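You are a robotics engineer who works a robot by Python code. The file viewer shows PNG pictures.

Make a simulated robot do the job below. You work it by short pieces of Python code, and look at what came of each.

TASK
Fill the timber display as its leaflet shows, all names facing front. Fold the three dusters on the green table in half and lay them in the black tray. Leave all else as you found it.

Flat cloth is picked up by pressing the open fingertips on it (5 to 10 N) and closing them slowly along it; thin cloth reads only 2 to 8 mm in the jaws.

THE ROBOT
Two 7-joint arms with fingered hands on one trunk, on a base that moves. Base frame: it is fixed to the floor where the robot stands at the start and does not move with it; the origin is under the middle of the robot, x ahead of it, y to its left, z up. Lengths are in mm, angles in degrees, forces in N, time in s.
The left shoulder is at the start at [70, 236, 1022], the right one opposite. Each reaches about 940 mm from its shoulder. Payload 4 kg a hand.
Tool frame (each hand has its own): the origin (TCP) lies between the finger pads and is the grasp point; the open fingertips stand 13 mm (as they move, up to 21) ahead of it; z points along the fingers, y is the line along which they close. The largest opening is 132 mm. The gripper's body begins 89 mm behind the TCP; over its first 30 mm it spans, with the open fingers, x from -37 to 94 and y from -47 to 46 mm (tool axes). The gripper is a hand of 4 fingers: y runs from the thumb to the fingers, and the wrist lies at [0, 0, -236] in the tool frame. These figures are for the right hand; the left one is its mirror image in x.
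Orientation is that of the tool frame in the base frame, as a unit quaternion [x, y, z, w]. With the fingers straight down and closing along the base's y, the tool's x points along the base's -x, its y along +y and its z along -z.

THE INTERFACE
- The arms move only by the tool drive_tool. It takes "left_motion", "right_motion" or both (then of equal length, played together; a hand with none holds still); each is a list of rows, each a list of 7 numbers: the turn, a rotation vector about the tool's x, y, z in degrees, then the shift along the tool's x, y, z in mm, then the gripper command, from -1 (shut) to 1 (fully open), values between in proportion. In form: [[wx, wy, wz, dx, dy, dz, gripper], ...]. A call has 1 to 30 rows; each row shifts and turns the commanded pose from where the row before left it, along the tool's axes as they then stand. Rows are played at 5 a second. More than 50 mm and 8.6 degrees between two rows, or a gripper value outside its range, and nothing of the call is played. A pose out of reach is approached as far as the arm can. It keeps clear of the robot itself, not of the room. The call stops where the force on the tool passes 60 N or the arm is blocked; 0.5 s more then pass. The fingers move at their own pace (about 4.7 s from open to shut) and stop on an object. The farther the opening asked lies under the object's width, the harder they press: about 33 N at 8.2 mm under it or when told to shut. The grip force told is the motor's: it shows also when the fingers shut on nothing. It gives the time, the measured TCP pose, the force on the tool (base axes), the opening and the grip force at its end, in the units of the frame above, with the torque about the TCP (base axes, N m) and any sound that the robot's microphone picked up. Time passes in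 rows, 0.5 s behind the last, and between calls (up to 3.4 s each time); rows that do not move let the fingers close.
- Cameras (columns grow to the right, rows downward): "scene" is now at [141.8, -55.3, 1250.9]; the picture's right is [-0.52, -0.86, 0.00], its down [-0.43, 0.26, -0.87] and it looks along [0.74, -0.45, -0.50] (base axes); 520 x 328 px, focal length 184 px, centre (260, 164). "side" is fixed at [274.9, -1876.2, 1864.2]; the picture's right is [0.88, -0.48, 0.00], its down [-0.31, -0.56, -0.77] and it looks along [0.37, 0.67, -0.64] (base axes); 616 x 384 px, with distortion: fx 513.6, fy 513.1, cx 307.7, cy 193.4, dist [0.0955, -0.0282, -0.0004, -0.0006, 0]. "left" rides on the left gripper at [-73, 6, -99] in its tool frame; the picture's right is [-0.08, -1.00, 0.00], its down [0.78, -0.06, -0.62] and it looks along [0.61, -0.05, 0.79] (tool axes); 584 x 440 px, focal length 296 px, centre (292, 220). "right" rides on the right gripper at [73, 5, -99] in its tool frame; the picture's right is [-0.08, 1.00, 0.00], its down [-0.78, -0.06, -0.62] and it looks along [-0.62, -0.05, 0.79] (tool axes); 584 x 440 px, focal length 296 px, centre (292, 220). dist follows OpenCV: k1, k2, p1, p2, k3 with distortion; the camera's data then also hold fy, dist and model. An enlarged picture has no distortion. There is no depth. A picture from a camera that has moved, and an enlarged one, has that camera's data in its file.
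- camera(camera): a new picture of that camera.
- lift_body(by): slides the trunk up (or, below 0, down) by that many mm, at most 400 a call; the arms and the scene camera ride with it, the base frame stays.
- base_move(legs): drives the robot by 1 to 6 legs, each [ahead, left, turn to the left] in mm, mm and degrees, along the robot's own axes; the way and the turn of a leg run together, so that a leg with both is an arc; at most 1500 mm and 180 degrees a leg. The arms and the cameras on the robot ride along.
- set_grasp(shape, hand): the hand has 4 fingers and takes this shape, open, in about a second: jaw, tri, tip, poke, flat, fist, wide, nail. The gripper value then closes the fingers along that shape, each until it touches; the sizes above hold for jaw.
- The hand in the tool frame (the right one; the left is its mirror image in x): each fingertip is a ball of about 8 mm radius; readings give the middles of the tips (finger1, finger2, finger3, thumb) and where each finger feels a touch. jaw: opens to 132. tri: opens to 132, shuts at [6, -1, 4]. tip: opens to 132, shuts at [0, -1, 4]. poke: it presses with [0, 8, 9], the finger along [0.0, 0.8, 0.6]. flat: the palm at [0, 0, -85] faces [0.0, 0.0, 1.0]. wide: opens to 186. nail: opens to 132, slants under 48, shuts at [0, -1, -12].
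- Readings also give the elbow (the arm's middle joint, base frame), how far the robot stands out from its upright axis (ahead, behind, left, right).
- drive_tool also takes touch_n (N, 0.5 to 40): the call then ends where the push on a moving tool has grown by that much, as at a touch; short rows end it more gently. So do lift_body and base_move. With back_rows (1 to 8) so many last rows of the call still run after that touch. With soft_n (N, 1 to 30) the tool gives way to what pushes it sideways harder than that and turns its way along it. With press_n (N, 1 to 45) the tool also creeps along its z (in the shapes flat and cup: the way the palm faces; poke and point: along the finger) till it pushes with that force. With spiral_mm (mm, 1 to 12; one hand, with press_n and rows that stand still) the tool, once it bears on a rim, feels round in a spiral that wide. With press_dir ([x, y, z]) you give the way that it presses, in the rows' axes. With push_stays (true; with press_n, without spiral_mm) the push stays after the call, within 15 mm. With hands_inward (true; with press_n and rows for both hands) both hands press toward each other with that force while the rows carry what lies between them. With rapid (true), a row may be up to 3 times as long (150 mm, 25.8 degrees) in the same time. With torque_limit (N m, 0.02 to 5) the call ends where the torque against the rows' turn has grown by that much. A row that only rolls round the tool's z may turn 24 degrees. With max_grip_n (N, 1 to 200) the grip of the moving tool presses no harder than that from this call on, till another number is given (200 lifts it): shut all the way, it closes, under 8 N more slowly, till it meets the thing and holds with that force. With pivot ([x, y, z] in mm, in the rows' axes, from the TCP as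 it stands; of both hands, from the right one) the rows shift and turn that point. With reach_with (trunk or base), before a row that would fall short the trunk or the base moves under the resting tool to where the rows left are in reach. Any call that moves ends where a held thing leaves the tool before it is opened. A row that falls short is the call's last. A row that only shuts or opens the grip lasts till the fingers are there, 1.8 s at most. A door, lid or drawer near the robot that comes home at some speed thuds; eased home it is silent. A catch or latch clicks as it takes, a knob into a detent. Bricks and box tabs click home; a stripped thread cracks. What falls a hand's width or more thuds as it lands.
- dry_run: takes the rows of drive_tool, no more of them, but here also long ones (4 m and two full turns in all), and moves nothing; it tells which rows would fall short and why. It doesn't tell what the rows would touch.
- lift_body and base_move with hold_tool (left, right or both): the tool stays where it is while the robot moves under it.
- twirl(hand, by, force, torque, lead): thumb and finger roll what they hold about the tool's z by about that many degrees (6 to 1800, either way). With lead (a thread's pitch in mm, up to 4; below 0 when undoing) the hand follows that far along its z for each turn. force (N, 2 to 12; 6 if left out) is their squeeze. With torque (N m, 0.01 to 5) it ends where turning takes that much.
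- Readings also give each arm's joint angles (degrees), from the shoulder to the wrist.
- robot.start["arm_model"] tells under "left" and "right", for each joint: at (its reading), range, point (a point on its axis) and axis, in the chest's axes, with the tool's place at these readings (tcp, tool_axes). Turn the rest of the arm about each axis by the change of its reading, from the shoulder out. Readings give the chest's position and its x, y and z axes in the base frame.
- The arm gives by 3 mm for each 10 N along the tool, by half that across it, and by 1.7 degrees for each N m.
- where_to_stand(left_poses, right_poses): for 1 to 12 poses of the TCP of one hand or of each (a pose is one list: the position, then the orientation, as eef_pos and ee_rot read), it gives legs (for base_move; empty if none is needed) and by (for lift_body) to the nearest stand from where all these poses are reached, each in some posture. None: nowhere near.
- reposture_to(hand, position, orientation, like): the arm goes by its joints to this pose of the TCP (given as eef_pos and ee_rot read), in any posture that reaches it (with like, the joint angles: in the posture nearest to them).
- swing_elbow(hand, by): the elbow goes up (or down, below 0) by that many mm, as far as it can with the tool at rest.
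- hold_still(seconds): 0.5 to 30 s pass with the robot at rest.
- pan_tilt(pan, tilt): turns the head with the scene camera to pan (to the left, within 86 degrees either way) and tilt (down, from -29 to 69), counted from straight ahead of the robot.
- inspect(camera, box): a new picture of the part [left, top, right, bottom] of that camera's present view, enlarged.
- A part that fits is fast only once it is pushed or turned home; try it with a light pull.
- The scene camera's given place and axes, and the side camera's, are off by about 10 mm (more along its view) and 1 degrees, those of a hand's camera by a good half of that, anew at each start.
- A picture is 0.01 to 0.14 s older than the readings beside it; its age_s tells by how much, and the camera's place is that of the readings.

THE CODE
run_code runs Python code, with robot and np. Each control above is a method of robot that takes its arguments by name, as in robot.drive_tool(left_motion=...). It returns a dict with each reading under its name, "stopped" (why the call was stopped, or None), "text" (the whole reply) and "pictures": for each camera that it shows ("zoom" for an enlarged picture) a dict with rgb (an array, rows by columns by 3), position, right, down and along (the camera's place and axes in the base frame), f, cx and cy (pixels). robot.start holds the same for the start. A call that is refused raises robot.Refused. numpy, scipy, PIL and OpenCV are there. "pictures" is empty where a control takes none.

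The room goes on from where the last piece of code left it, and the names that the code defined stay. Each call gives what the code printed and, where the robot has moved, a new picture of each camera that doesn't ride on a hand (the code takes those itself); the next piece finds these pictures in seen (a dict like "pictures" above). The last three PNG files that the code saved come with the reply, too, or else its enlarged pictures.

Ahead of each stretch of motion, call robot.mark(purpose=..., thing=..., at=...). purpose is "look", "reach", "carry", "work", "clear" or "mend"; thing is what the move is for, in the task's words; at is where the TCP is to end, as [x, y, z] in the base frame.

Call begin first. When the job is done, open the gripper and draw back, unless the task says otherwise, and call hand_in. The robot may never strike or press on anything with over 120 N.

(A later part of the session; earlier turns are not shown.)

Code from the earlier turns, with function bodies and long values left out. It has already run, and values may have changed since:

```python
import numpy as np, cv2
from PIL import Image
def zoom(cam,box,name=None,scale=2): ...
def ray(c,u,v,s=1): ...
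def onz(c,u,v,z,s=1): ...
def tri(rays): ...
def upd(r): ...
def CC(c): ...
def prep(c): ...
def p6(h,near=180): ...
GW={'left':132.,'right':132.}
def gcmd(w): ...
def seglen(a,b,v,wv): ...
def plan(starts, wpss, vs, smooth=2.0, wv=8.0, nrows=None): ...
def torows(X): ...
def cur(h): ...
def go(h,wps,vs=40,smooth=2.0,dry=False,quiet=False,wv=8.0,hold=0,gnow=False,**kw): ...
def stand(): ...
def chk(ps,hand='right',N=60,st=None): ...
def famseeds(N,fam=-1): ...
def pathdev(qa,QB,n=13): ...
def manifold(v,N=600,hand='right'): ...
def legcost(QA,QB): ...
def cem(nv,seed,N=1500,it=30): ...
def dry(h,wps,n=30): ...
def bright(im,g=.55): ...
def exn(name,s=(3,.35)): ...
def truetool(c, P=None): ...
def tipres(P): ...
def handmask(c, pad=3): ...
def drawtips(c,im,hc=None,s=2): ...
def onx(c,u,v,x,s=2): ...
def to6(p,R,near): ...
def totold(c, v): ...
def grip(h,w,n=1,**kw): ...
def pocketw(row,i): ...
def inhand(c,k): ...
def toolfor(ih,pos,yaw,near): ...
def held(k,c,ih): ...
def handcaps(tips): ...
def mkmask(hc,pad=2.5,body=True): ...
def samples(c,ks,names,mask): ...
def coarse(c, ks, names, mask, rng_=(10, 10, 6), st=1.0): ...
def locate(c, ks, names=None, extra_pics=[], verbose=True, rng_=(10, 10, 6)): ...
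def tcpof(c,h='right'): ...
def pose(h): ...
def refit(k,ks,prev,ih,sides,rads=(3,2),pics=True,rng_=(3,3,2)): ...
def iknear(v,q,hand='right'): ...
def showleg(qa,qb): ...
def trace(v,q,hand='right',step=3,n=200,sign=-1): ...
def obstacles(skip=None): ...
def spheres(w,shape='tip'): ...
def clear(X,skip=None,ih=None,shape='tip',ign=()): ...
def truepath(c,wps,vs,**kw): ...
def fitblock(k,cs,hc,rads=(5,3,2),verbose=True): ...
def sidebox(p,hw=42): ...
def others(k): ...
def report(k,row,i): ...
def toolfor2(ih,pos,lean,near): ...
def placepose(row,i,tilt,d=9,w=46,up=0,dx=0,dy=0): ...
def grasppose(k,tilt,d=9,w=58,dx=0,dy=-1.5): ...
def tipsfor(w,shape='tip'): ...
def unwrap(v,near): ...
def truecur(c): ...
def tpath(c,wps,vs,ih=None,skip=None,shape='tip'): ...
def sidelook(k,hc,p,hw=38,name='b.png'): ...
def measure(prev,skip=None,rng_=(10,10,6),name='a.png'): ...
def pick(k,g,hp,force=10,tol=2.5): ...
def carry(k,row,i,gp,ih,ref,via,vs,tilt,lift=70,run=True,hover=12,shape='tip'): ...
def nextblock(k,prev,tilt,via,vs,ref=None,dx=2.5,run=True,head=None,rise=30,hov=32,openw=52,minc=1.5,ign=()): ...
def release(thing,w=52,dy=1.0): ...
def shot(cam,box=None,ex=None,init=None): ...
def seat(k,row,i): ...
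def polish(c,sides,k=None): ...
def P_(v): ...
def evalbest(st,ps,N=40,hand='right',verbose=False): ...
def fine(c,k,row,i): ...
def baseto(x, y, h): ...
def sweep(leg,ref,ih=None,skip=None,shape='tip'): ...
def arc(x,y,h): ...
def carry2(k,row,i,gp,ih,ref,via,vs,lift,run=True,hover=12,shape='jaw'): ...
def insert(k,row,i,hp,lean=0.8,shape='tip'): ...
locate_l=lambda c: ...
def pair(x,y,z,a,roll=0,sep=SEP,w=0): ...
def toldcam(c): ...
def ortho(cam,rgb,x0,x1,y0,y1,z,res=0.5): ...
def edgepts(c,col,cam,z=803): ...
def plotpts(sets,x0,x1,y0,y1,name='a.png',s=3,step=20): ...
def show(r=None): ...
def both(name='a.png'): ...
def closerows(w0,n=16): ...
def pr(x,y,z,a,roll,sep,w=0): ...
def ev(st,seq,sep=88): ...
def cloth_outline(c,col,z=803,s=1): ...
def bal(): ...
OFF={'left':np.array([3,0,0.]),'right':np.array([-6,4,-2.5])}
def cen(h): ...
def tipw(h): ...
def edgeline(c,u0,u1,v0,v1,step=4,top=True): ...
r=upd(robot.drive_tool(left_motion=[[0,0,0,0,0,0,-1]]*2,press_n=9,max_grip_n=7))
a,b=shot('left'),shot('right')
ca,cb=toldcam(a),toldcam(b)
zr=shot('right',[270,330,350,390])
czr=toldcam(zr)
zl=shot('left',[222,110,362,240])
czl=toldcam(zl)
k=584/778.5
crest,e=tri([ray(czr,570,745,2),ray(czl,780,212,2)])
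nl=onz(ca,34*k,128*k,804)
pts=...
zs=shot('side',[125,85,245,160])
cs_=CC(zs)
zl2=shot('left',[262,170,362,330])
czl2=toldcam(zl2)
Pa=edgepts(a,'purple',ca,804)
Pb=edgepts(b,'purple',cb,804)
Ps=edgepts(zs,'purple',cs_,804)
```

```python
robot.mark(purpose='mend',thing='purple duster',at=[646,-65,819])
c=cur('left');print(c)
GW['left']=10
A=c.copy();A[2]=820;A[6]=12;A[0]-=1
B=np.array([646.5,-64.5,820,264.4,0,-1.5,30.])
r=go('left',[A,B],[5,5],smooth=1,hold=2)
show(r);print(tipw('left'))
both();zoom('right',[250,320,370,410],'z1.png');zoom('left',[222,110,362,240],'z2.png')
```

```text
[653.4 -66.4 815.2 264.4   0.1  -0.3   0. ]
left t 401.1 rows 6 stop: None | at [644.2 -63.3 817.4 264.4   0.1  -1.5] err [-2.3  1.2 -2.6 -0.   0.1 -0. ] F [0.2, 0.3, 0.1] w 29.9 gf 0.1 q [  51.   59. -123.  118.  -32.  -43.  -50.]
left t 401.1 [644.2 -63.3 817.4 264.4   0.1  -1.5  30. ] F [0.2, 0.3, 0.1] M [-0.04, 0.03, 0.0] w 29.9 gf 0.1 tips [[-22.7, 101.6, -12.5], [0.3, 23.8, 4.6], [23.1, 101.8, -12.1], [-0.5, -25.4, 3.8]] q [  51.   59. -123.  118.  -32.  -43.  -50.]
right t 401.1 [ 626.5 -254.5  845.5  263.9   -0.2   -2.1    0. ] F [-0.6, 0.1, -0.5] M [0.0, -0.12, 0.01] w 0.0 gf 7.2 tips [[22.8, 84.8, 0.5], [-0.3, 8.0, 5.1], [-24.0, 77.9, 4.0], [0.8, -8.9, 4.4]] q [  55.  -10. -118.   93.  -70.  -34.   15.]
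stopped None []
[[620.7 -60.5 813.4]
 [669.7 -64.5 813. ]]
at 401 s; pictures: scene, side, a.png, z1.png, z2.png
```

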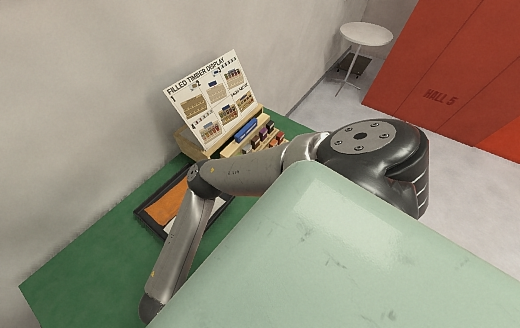

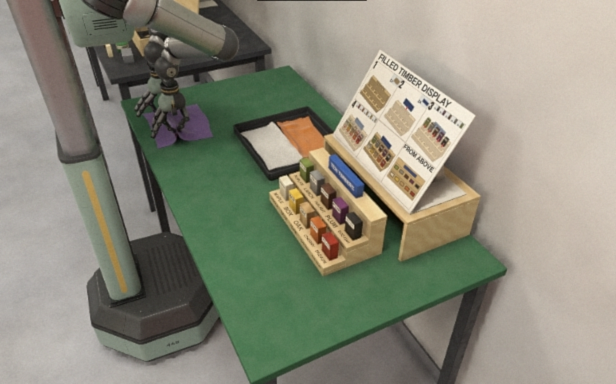

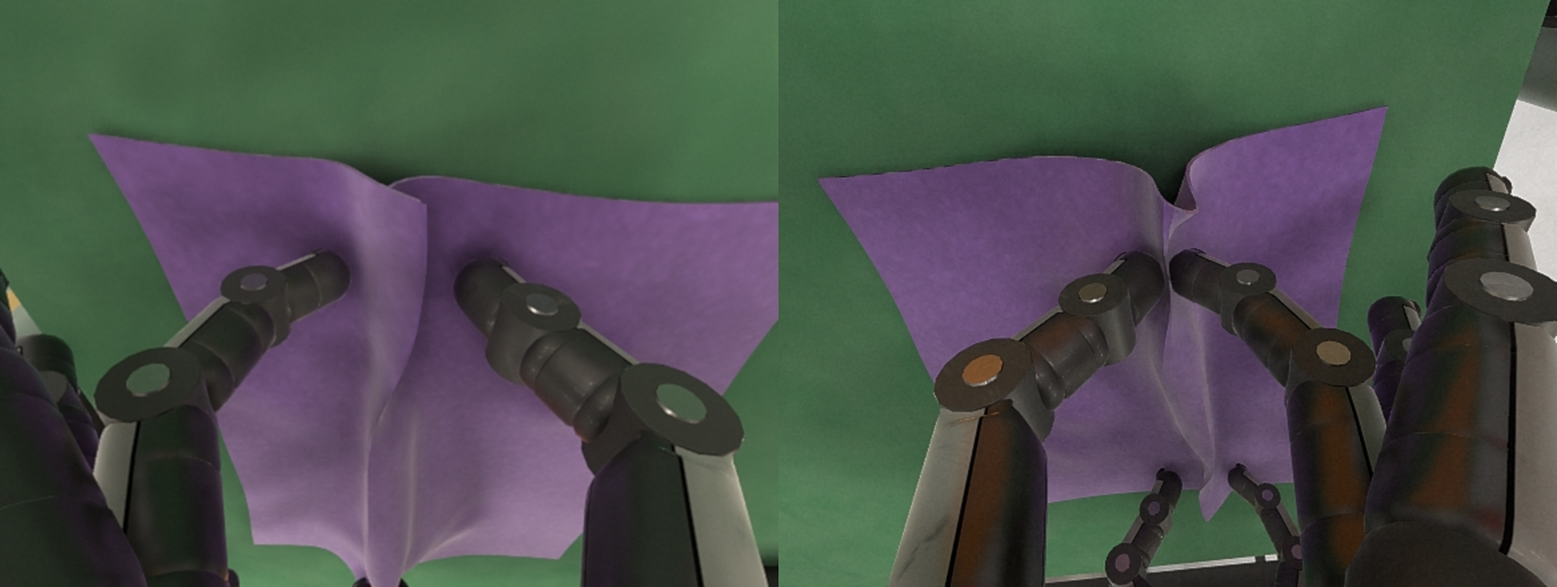

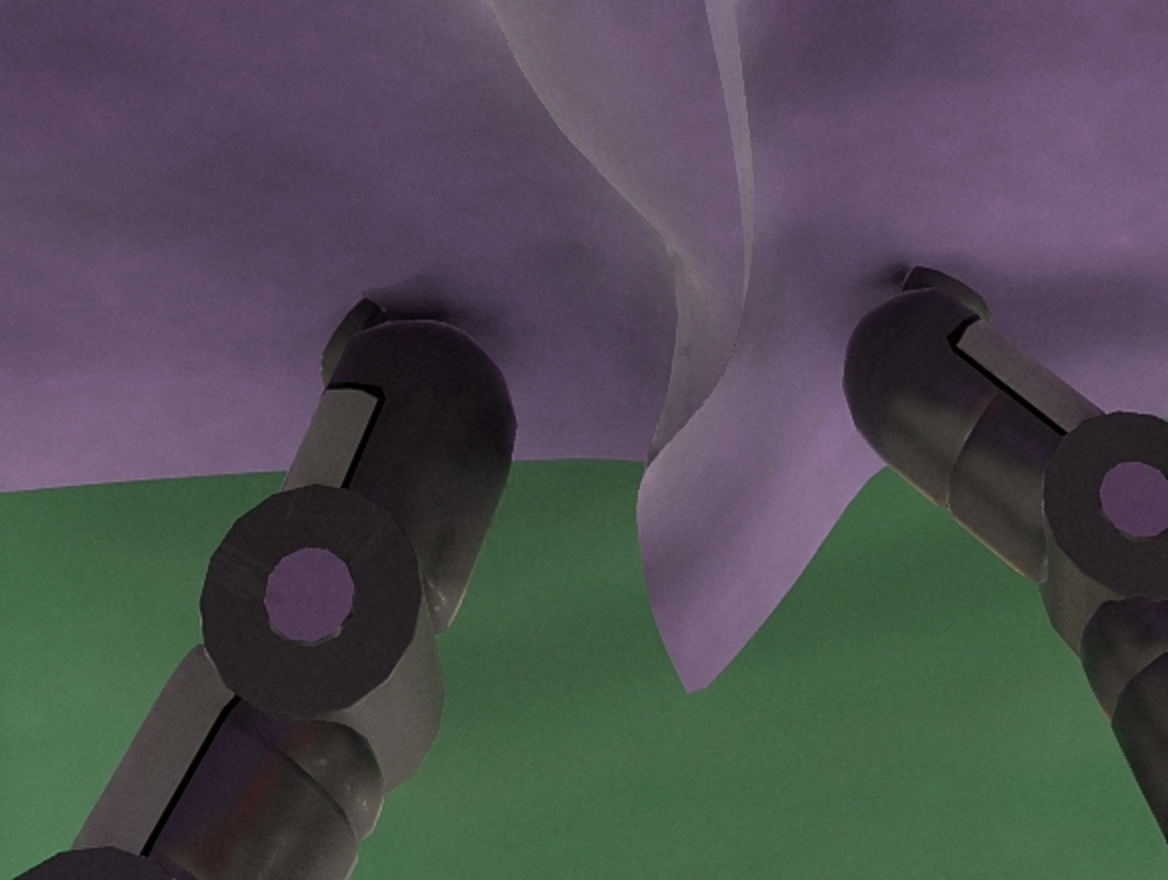

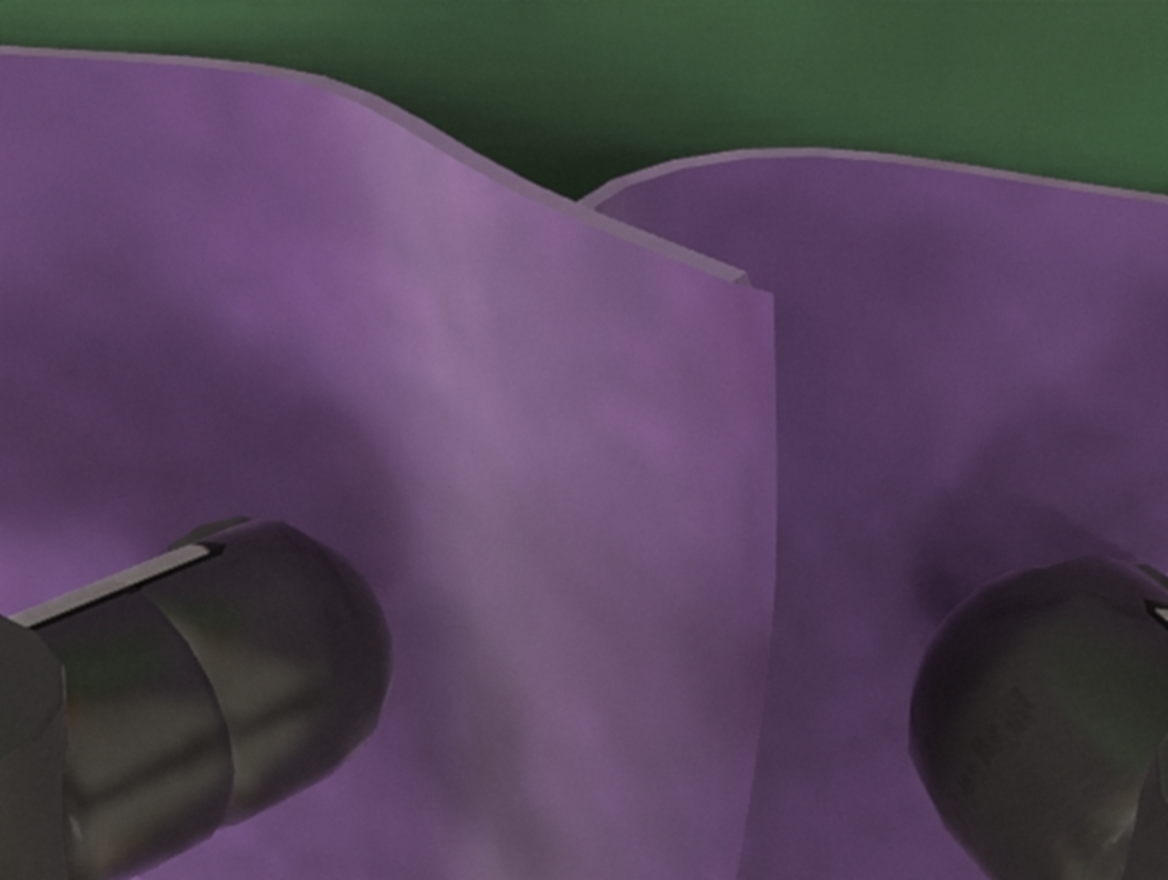

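```python
robot.mark(purpose='reach',thing='purple duster',at=[640,-63,817])
r=upd(robot.drive_tool(left_motion=[[0,0,0,0,4,0,gcmd(30)]]+[[0,0,0,0,0,0,-1]]*2,max_grip_n=7));GW['left']=0
show(r);print(tipw('left'))
both();zoom('right',[250,320,370,410],'z1.png');zoom('left',[222,110,362,240],'z2.png')
```

```text
left t 403.5 [639.5 -62.4 818.7 264.4   0.   -1.6   0. ] F [-0.6, 0.3, 3.1] M [-0.04, 0.08, 0.01] w 0.0 gf 6.7 tips [[-23.4, 89.8, -1.7], [0.0, 9.0, 7.5], [23.0, 89.2, -2.9], [0.5, -7.7, 5.4]] q [  50.   60. -123.  118.  -31.  -44.  -50.]
right t 403.5 [ 626.4 -254.4  845.4  263.9   -0.2   -2.1    0. ] F [-0.5, 0.2, -0.6] M [-0.02, -0.1, 0.0] w 0.0 gf 6.9 tips [[22.8, 84.8, 0.5], [-0.3, 8.0, 5.1], [-24.0, 77.9, 4.0], [0.8, -8.9, 4.4]] q [  55.  -10. -118.   93.  -70.  -34.   15.]
stopped None []
[[630.6 -60.8 811.4]
 [647.3 -62.9 813.1]]
at 403 s; pictures: scene, side, a.png, z1.png, z2.png
```

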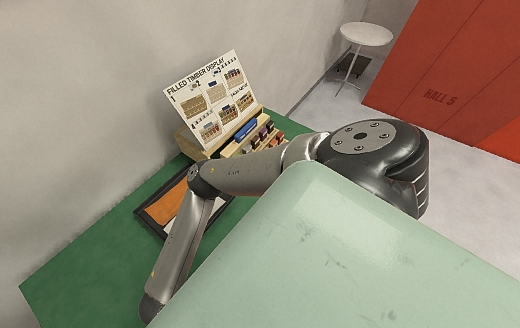

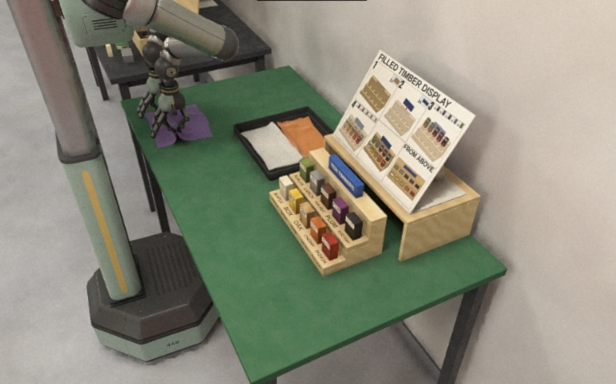

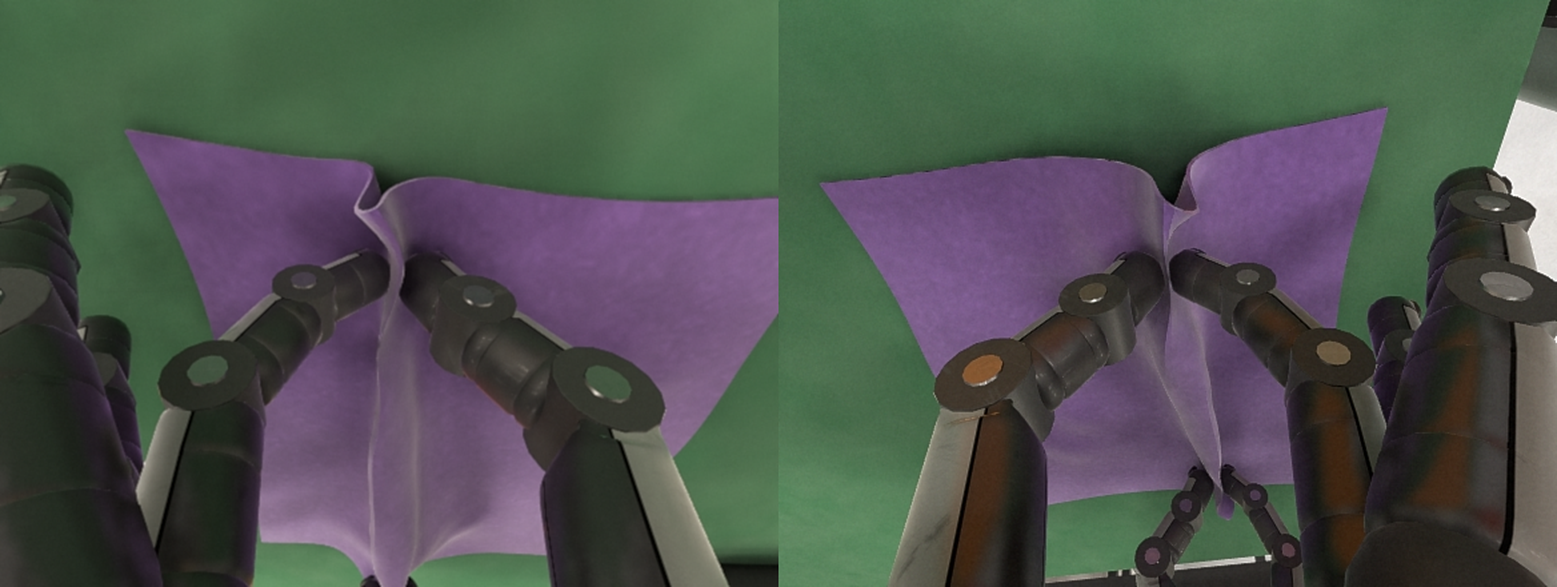

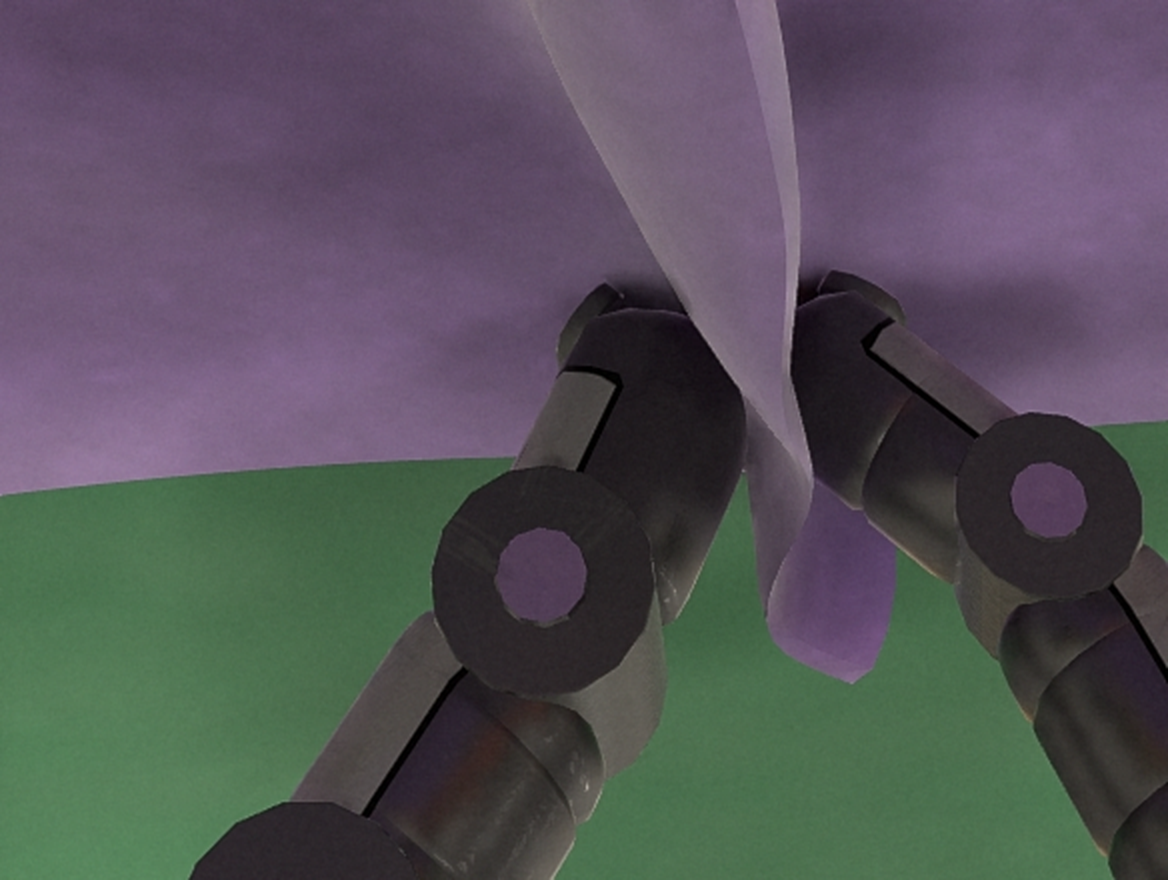

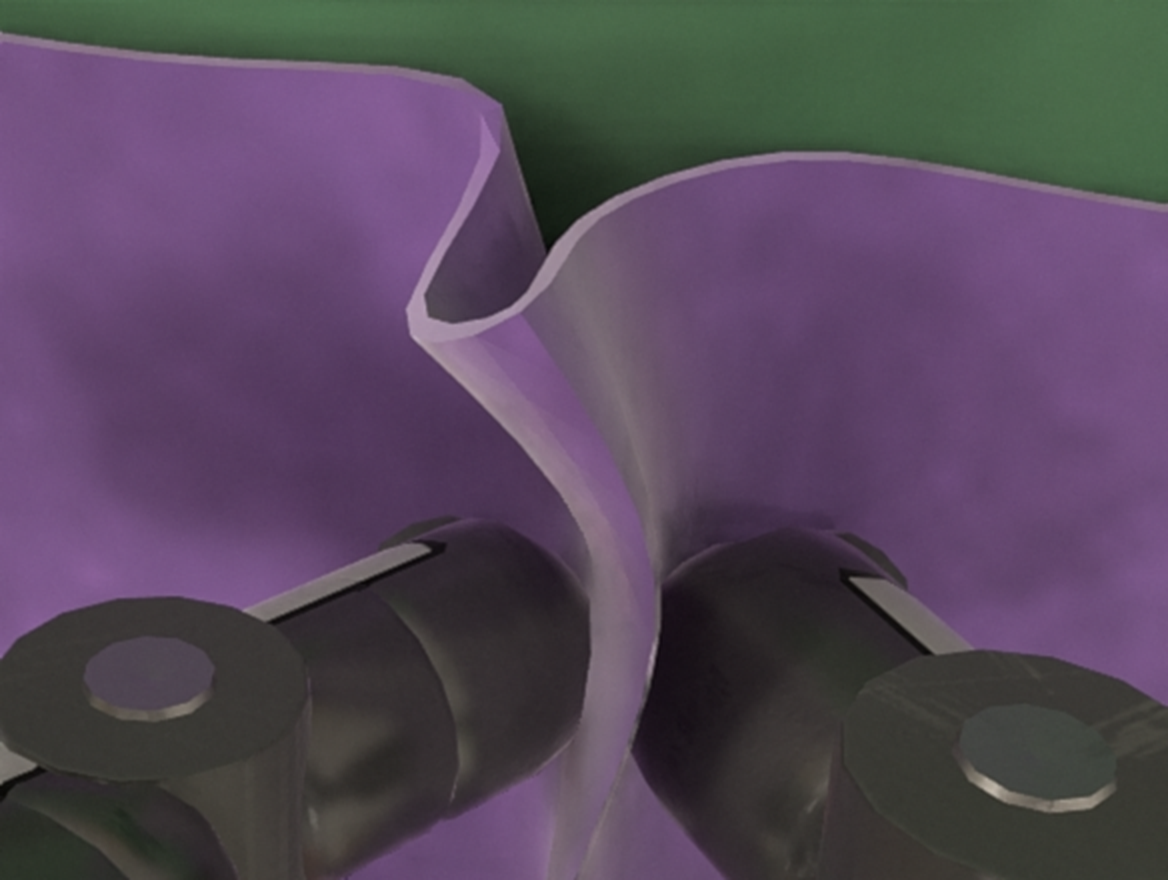

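```python
cl=cur('left');c=cur('right');print(cl,c)
tl_,tr_=cl[:3]-OFF['left'],c[:3]-OFF['right'];print(tl_,tr_,np.linalg.norm(tl_-tr_))
sep=98.5
W=[pr(637,-160.5,862,-1.3,-1.5,sep),pr(648,-163,920,-1.4,0,sep),pr(690,-195,1005,-1.6,0,sep)]
wL=[cl+[0,0,12,0,0,0,0]]+[w[0] for w in W];wR=[c+[0,0,1,0,0,0,0]]+[w[1] for w in W]
go(['left','right'],[wL,wR],[8,12,18,22],dry=True)
robot.mark(purpose='work',thing='purple duster',at=[float(x) for x in W[-1][1][:3]])
r=go(['left','right'],[wL,wR],[8,12,18,22],smooth=2,hold=1,max_grip_n=7)
show(r);W2=both();z=zoom('side',[125,55,265,160],'b.png')
```

```text
[639.5 -62.4 818.7 264.4   0.   -1.6   0. ] [ 626.4 -254.4  845.4  263.9   -0.2   -2.1    0. ]
[636.5 -62.4 818.7] [ 632.4 -258.4  847.9] 198.20913641070672
14 rows; every row is in reach
left fingertips at the last pose, as now bent (base frame): [[607.0, -70.0, 1006.0], [687.0, -95.0, 997.0], [607.0, -116.0, 1007.0], [705.0, -96.0, 999.0]]
right fingertips at the last pose, as now bent (base frame): [[596.0, -310.0, 1001.0], [673.0, -289.0, 996.0], [604.0, -264.0, 998.0], [690.0, -289.0, 998.0]]
left t 407.3 rows 15 stop: None | at [ 697.5  -96.4 1002.   268.3   -0.3   -0.3] err [ 1.8  0.2 -3.  -0.1 -0.3 -0.3] F [0.2, 0.3, 0.3] w 0.0 gf 6.6 q [ 58.  63. -91. 144. -83. -33.  -7.]
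right t 407.3 rows 15 stop: None | at [ 681.6 -289.1 1002.5  268.6    0.1    0.2] err [0.4 0.4 0.  0.2 0.1 0.2] F [-0.3, 0.1, -0.4] w 0.0 gf 6.8 q [  87.   -9. -115.  118.  -70.  -14.   31.]
left t 407.3 [ 697.8  -96.7 1001.9  268.3   -0.2   -0.4    0. ] F [0.2, 0.3, 0.3] M [-0.04, 0.03, -0.01] w 0.0 gf 6.6 tips [[-22.8, 80.5, 3.0], [0.0, 9.0, 7.5], [22.4, 78.1, 3.9], [0.5, -7.7, 5.4]] q [ 58.  63. -91. 144. -83. -33.  -7.]
right t 407.3 [ 681.8 -289.3 1002.5  268.6    0.1    0.2    0. ] F [-0.3, 0.1, -0.4] M [-0.01, -0.04, 0.0] w 0.0 gf 6.8 tips [[22.8, 84.8, 0.5], [-0.3, 8.0, 5.1], [-24.0, 77.9, 4.0], [0.8, -8.9, 4.4]] q [  87.   -9. -115.  118.  -70.  -14.   31.]
stopped None []
at 408 s; pictures: scene, side, a.png, b.png
```

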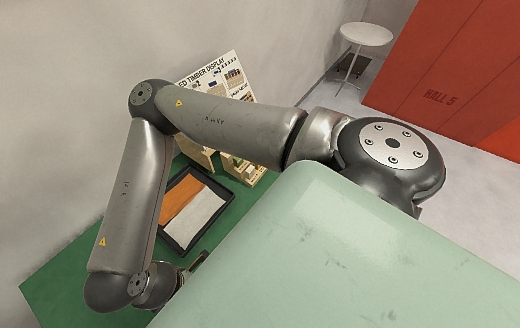

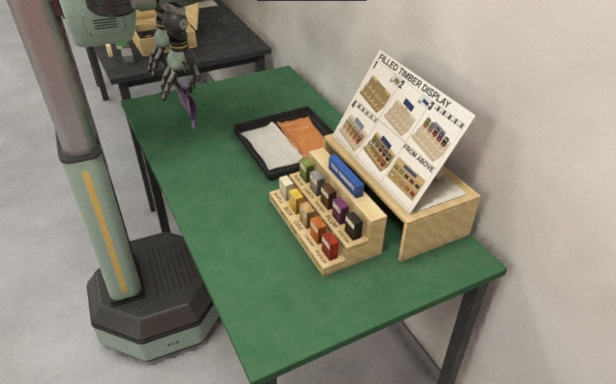

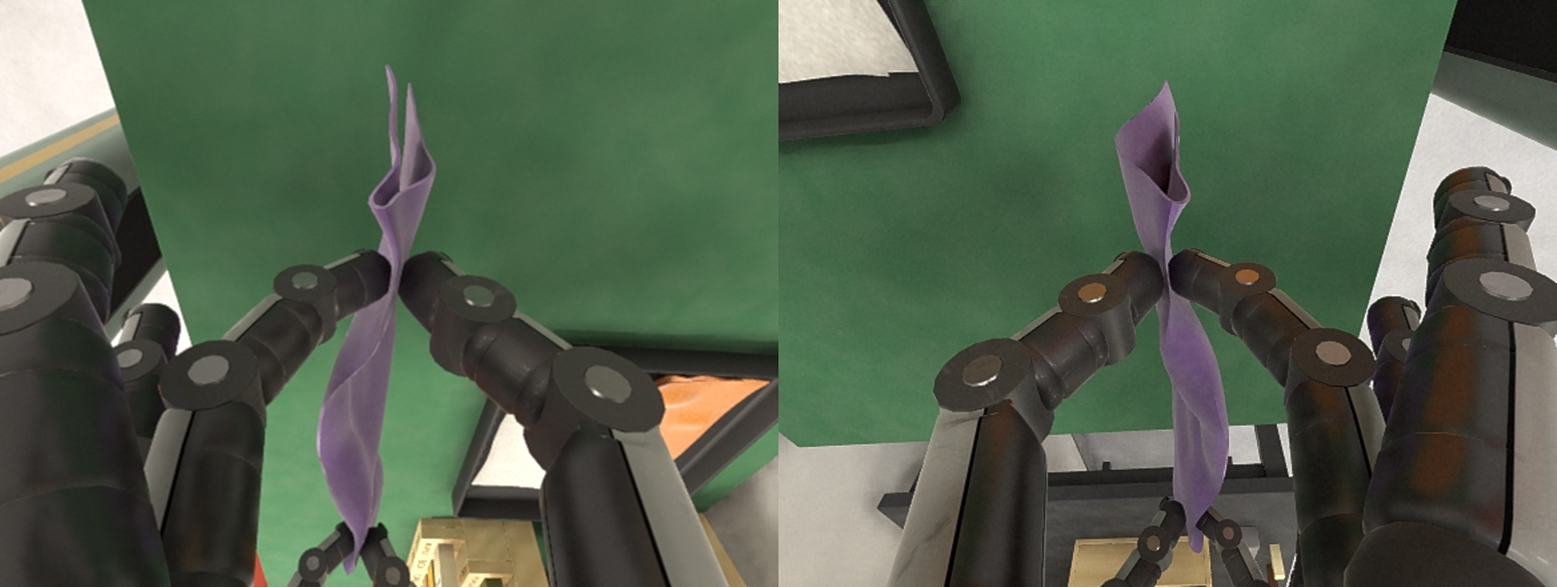

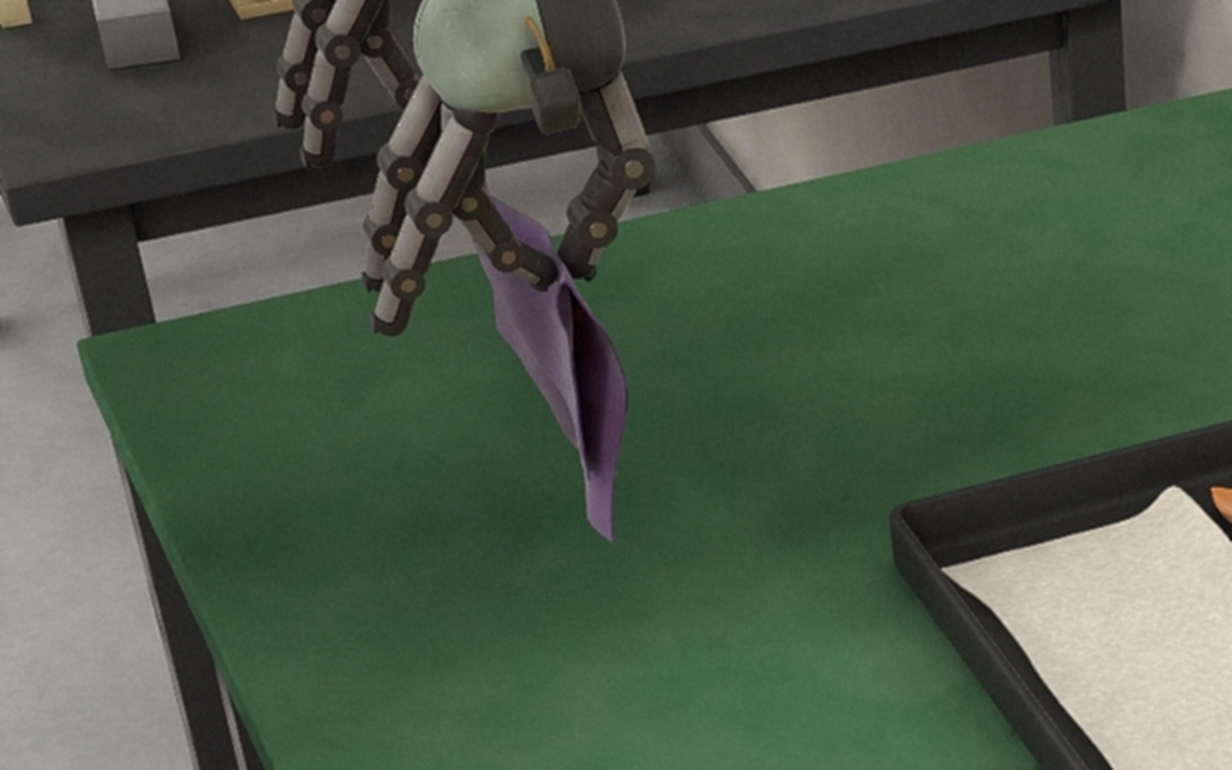

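```python
S1=shot('side',[165,80,215,135]);Rz1=shot('right',[230,45,350,175]);Lz1=shot('left',[240,35,360,175])
for c_,n in((S1,'z1.png'),(Rz1,'z2.png'),(Lz1,'z3.png')):
    im=Image.fromarray(c_['rgb']);im.resize((im.width*2,im.height*2),Image.LANCZOS).save(n)
```

```text
at 408 s; pictures: z1.png, z2.png, z3.png
```

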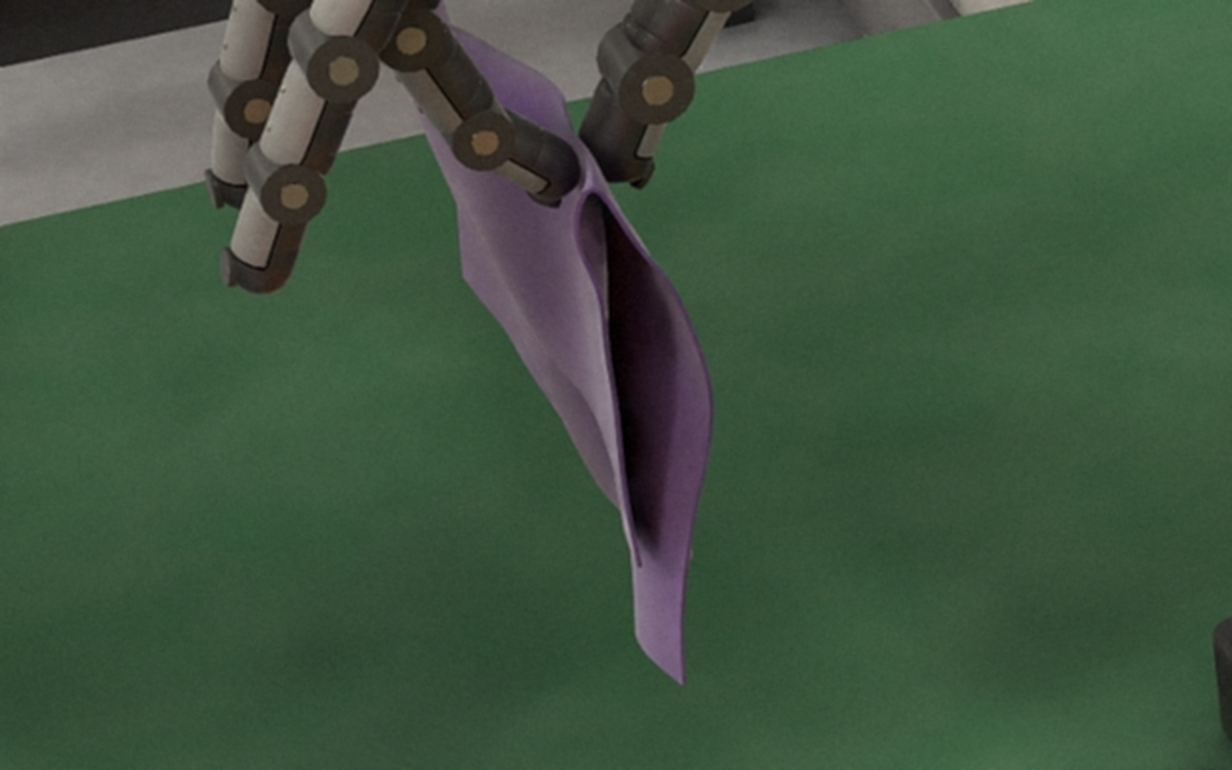

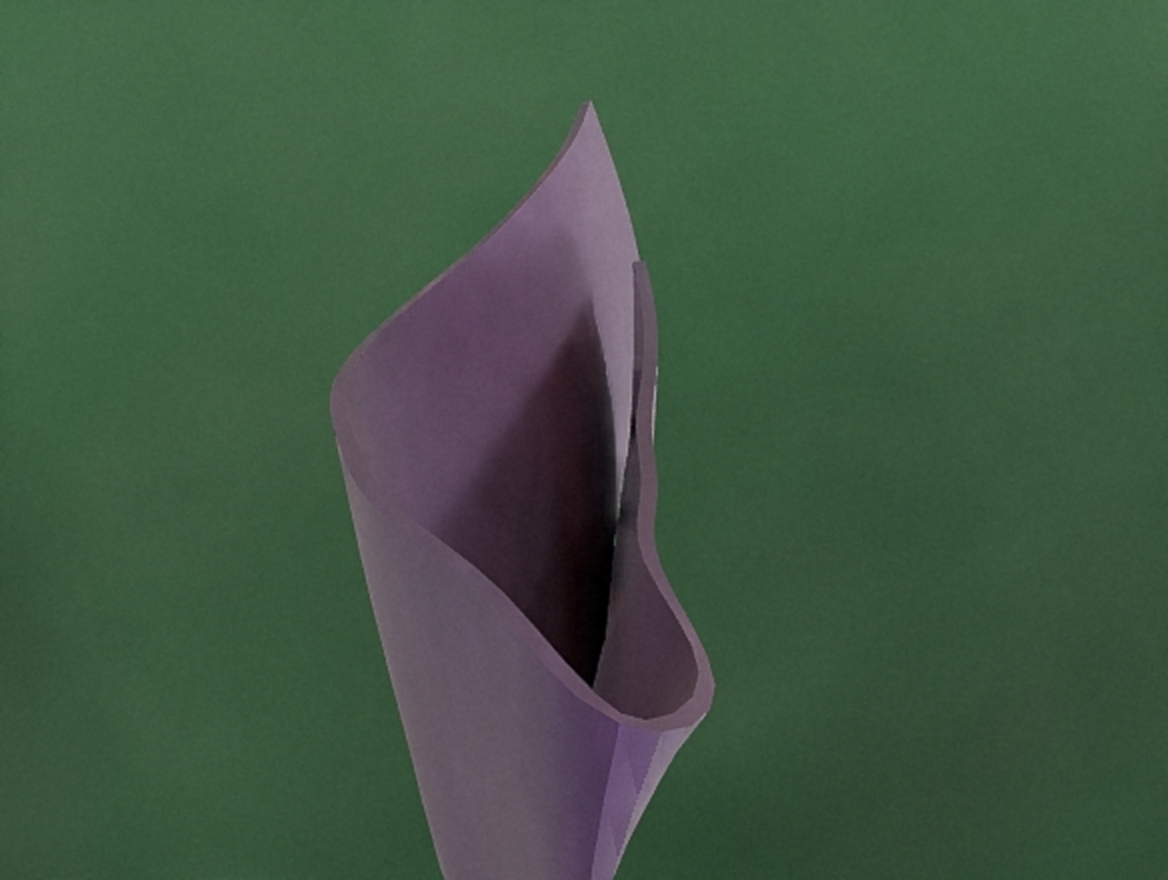

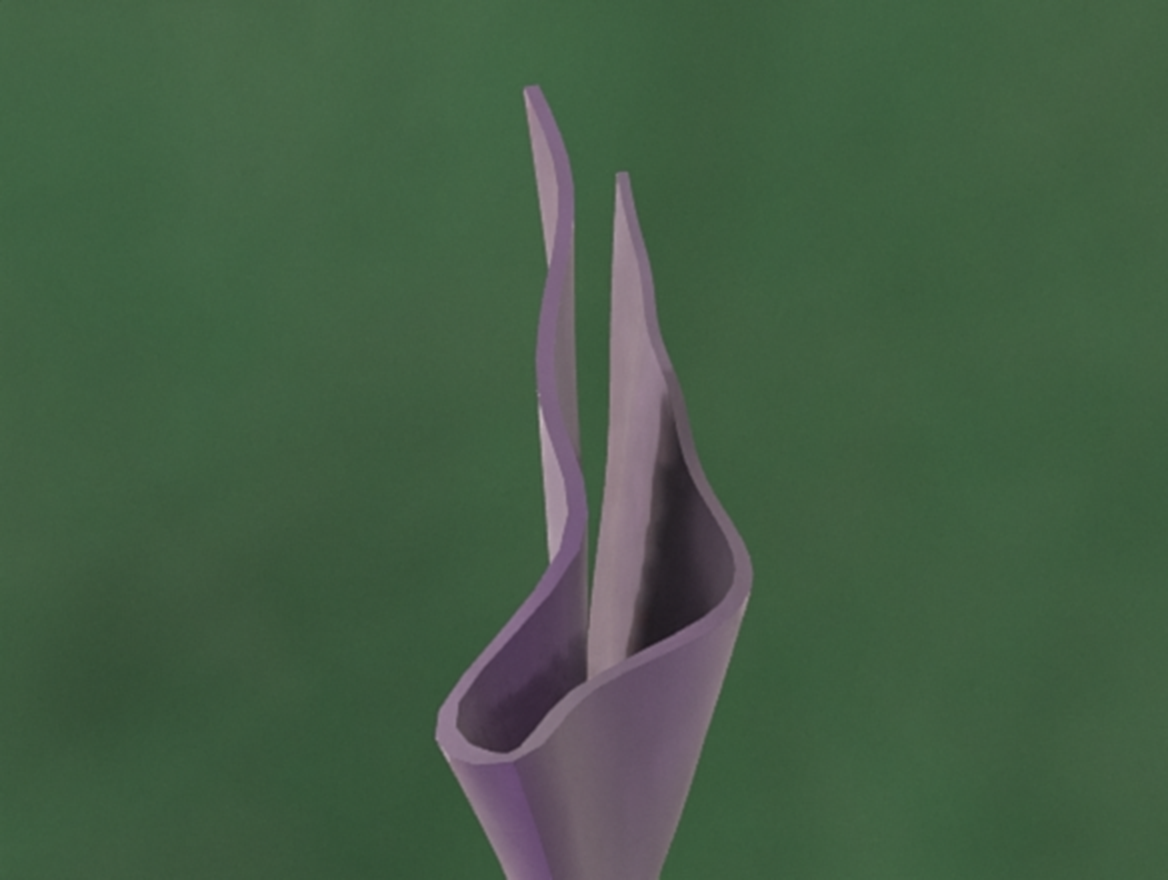

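```python
cs=CC(S1);cr=toldcam(Rz1);cl_=toldcam(Lz1)
def rayoff(c,u,v,off):
    o,d=ray(c,u,v,2);return o-off,d
print('R short',tri([ray(cs,639,566,2),rayoff(cr,640,262,OFF['right'])]))
print('R long',tri([ray(cs,683,683,2),rayoff(cr,589,101,OFF['right'])]))
print('R crest',tri([ray(cs,592,190,2),rayoff(cr,660,725,OFF['right'])]))
print('L short',tri([ray(cs,462,276,2),rayoff(cl_,531,87,OFF['left'])]))
for z in (820,830,840,850):print(z,onz(cl_,622,173,z,2)-OFF['left'])
print('pinches',tipw('left').mean(0)-OFF['left'],tipw('right').mean(0)-OFF['right'])
```

```text
R short (array([ 679.1, -318.5,  901.7]), [2.2, 2.2])
R long (array([ 683.4, -327.2,  870.7]), [2.2, 2.2])
R crest (array([ 679.8, -322.6, 1009.6]), [1.1, 1.1])
L short (array([698.3, -62.4, 849.5]), [7.1, 7.1])
820 [704.  -74.2 820. ]
830 [703.5 -72.5 830. ]
840 [703.1 -70.8 840. ]
850 [702.6 -69.1 850. ]
pinches [694.5 -96.  995.7] [ 688.2 -293.7 1000.5]
at 408 s; pictures: none, as the robot has not moved
```

```python
print(stand())
seq=[(800,-330,1040,-1.6,0),(905,-467,1075,-1.6,0),(905,-467,975,-1.6,0),(905,-467,920,-1.6,0),(955,-467,880,-1.6,0),(1005,-467,850,-1.6,-3),(1020,-467,855,-1.6,0),(1000,-467,920,-1.6,0)]
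st=stand()
for cz in (1448,1400,1350,1300,1250):
    print(cz);print(ev((st[0],st[1],st[2],cz),seq,sep))
X=plan([pair(*seq[0],sep)[1]],[[pair(*s,sep)[1] for s in seq[1:]]],30,nrows=90)[0];print(clear(X,shape='tip'))
W=[pr(*s,sep) for s in seq]
Xs=go(['left','right'],[[w[0] for w in W],[w[1] for w in W]],30,dry=True)
```

```text
(np.float64(430.3), np.float64(-319.4), np.float64(-5.87135816362293), np.float64(1447.9))
1448
[[17. 24. 24. 26. 23.  7.  9. 21.]
 [23. 20. 22. 27. 28. 28. 26. 26.]]
1400
[[12. 25. 24. 24. 23. 16. 17. 22.]
 [19. 16. 23. 21. 27. 24. 27. 24.]]
1350
[[10. 25. 24. 25. 25. 19. 20. 23.]
 [16. 20. 21. 23. 24. 24. 25. 24.]]
1300
[[ 8. 25. 24. 25. 23. 21. 21. 22.]
 [15. 13. 21. 21. 23. 23. 22. 21.]]
1250
[[ 8. 21. 25. 26. 24. 22. 22. 23.]
 [15. 17. 19. 20. 20. 21. 21. 21.]]
[(10.8, 'camera', 'riser', 74)]
26 rows; every row is in reach
left fingertips at the last pose, as now bent (base frame): [[926.0, -342.0, 919.0], [996.0, -367.0, 915.0], [927.0, -388.0, 918.0], [1014.0, -367.0, 917.0]]
right fingertips at the last pose, as now bent (base frame): [[906.0, -582.0, 916.0], [983.0, -561.0, 910.0], [914.0, -536.0, 913.0], [1000.0, -561.0, 912.0]]
at 408 s; pictures: scene, side
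```

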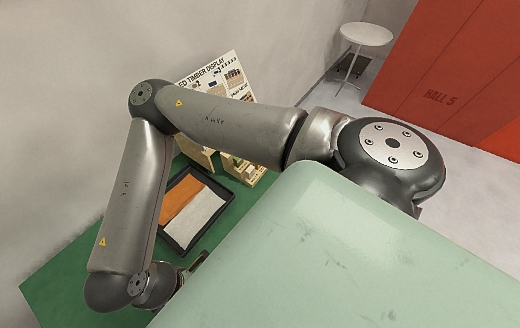

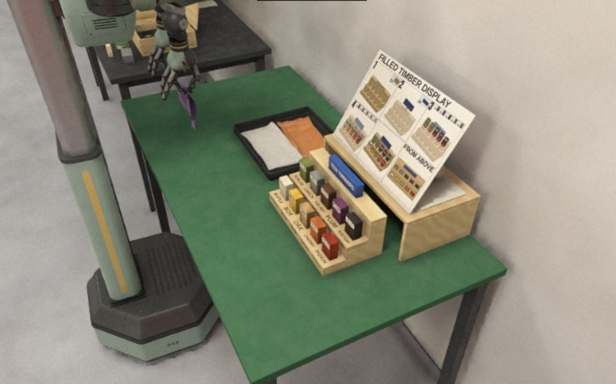

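```python
W=[pr(740,-255,1028,-1.6,0,sep),pr(903,-457,1030,-1.6,0,sep)]
for w in W:w[0][2]+=4
robot.mark(purpose='carry',thing='purple duster',at=[float(x) for x in pr(1003,-464,850,-1.6,0,sep)[1][:3]])
r=go(['left','right'],[[w[0] for w in W],[w[1] for w in W]],[26,28],smooth=3)
r=upd(robot.lift_body(by=-58))
show(r);W3=both();z=zoom('side',[220,70,340,175],'b.png')
```

```text
left t 412.5 rows 16 stop: None | at [ 907.6 -357.6 1035.7  268.4    0.2   -0. ] err [-1.2  1.   1.7 -0.   0.2 -0. ] F [0.2, 0.1, 0.2] w 0.0 gf 7.1 q [  92.   11. -110.   95.  -70.   -0.   -2.]
right t 412.5 rows 16 stop: None | at [ 894.2 -550.7 1026.   268.4    0.1   -0.2] err [-0.   0.7 -1.5  0.   0.1 -0.2] F [-0.1, 0.2, 0.1] w 0.0 gf 7.3 q [  99.   33. -123.  106.  -61.    0.  -23.]
left t 414.2 [ 907.4 -358.   977.3  268.4    0.2   -0.     0. ] F [0.0, 0.2, 0.1] M [-0.04, 0.0, 0.0] w 0.0 gf 6.7 tips [[-22.8, 80.5, 3.0], [0.0, 9.0, 7.5], [22.4, 78.1, 3.9], [0.5, -7.7, 5.4]] q [  92.   11. -111.   95.  -70.   -0.   -2.]
right t 414.2 [ 894.2 -551.   968.3  268.4    0.1   -0.2    0. ] F [-0.5, 0.0, -0.2] M [0.0, -0.09, 0.0] w 0.0 gf 7.0 tips [[22.8, 84.8, 0.5], [-0.3, 8.0, 5.1], [-24.0, 77.9, 4.0], [0.8, -8.9, 4.4]] q [ 100.   32. -124.  106.  -60.    0.  -23.]
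stopped None []
at 415 s; pictures: scene, side, a.png, b.png
```

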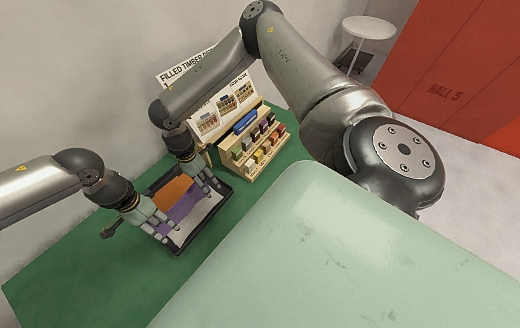

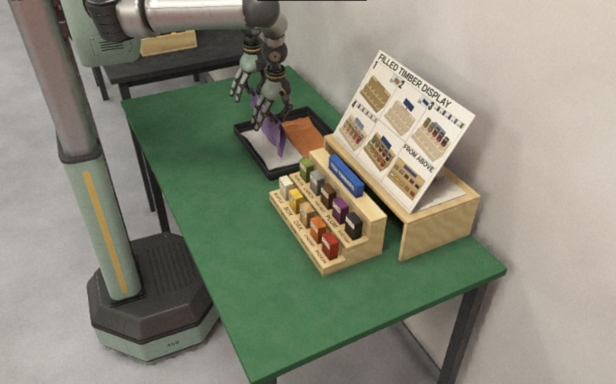

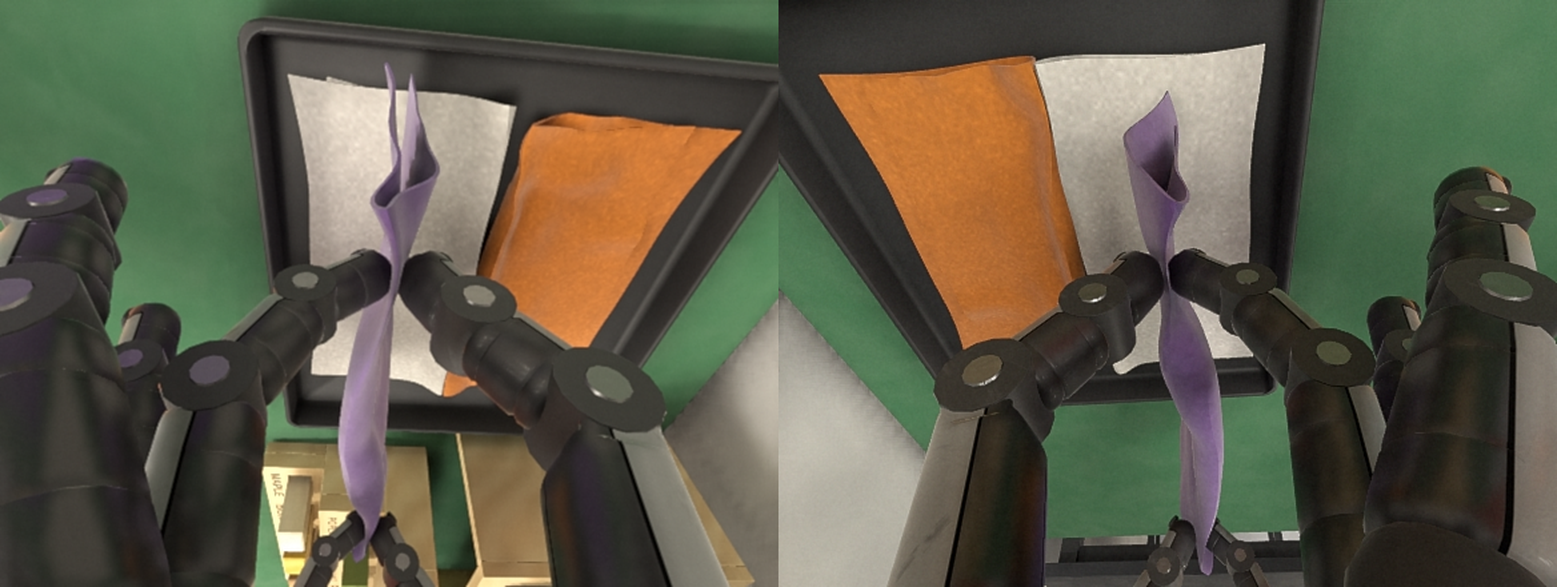

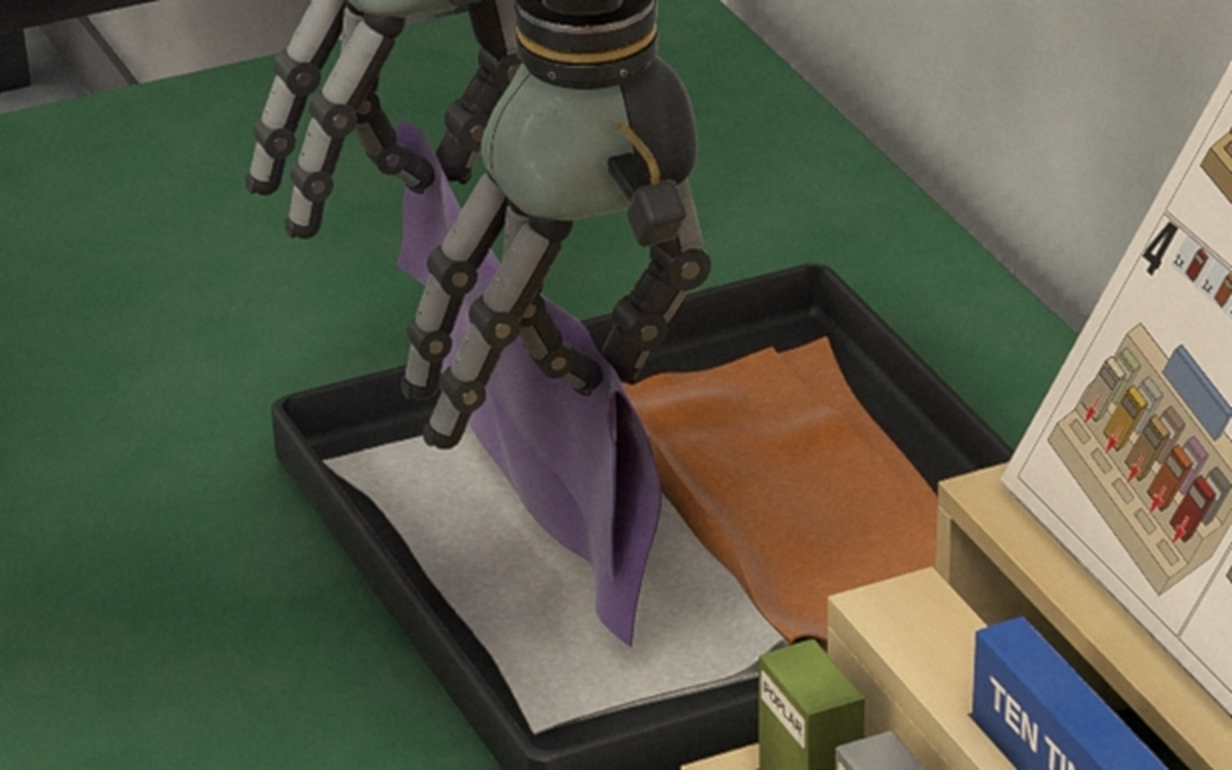

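```python
Lz=shot('left',[360,50,584,218]);Rz_=shot('right',[10,10,234,178]);Sz=shot('side',[275,110,325,145])
for c_,n in((Sz,'z1.png'),(Rz_,'z2.png'),(Lz,'z3.png')):
    im=Image.fromarray(c_['rgb']);im.resize((im.width*2,im.height*2),Image.LANCZOS).save(n)
tl,tr_=toldcam(W3[0]),toldcam(W3[1])
print('L long',onz(tl,412*k,75*k,824),'L short',onz(tl,387*k,64*k,877))
print('white L corners',onz(tl,288*k,74*k,808),onz(tl,516*k,105*k,810))
print('tray rim inner-left',onz(tl,400*k,42*k,831),onz(tl,400*k,30*k,831),'floor edge',onz(tl,500*k,80*k,806))
```

```text
L long [ 918.1 -325.4  824. ] L short [ 903.7 -314.2  877. ]
white L corners [ 846.1 -330.7  808. ] [ 983.8 -340.6  810. ]
tray rim inner-left [ 910.2 -309.7  831. ] [ 909.9 -304.6  831. ] floor edge [ 972.1 -328.2  806. ]
at 415 s; pictures: z1.png, z2.png, z3.png
```

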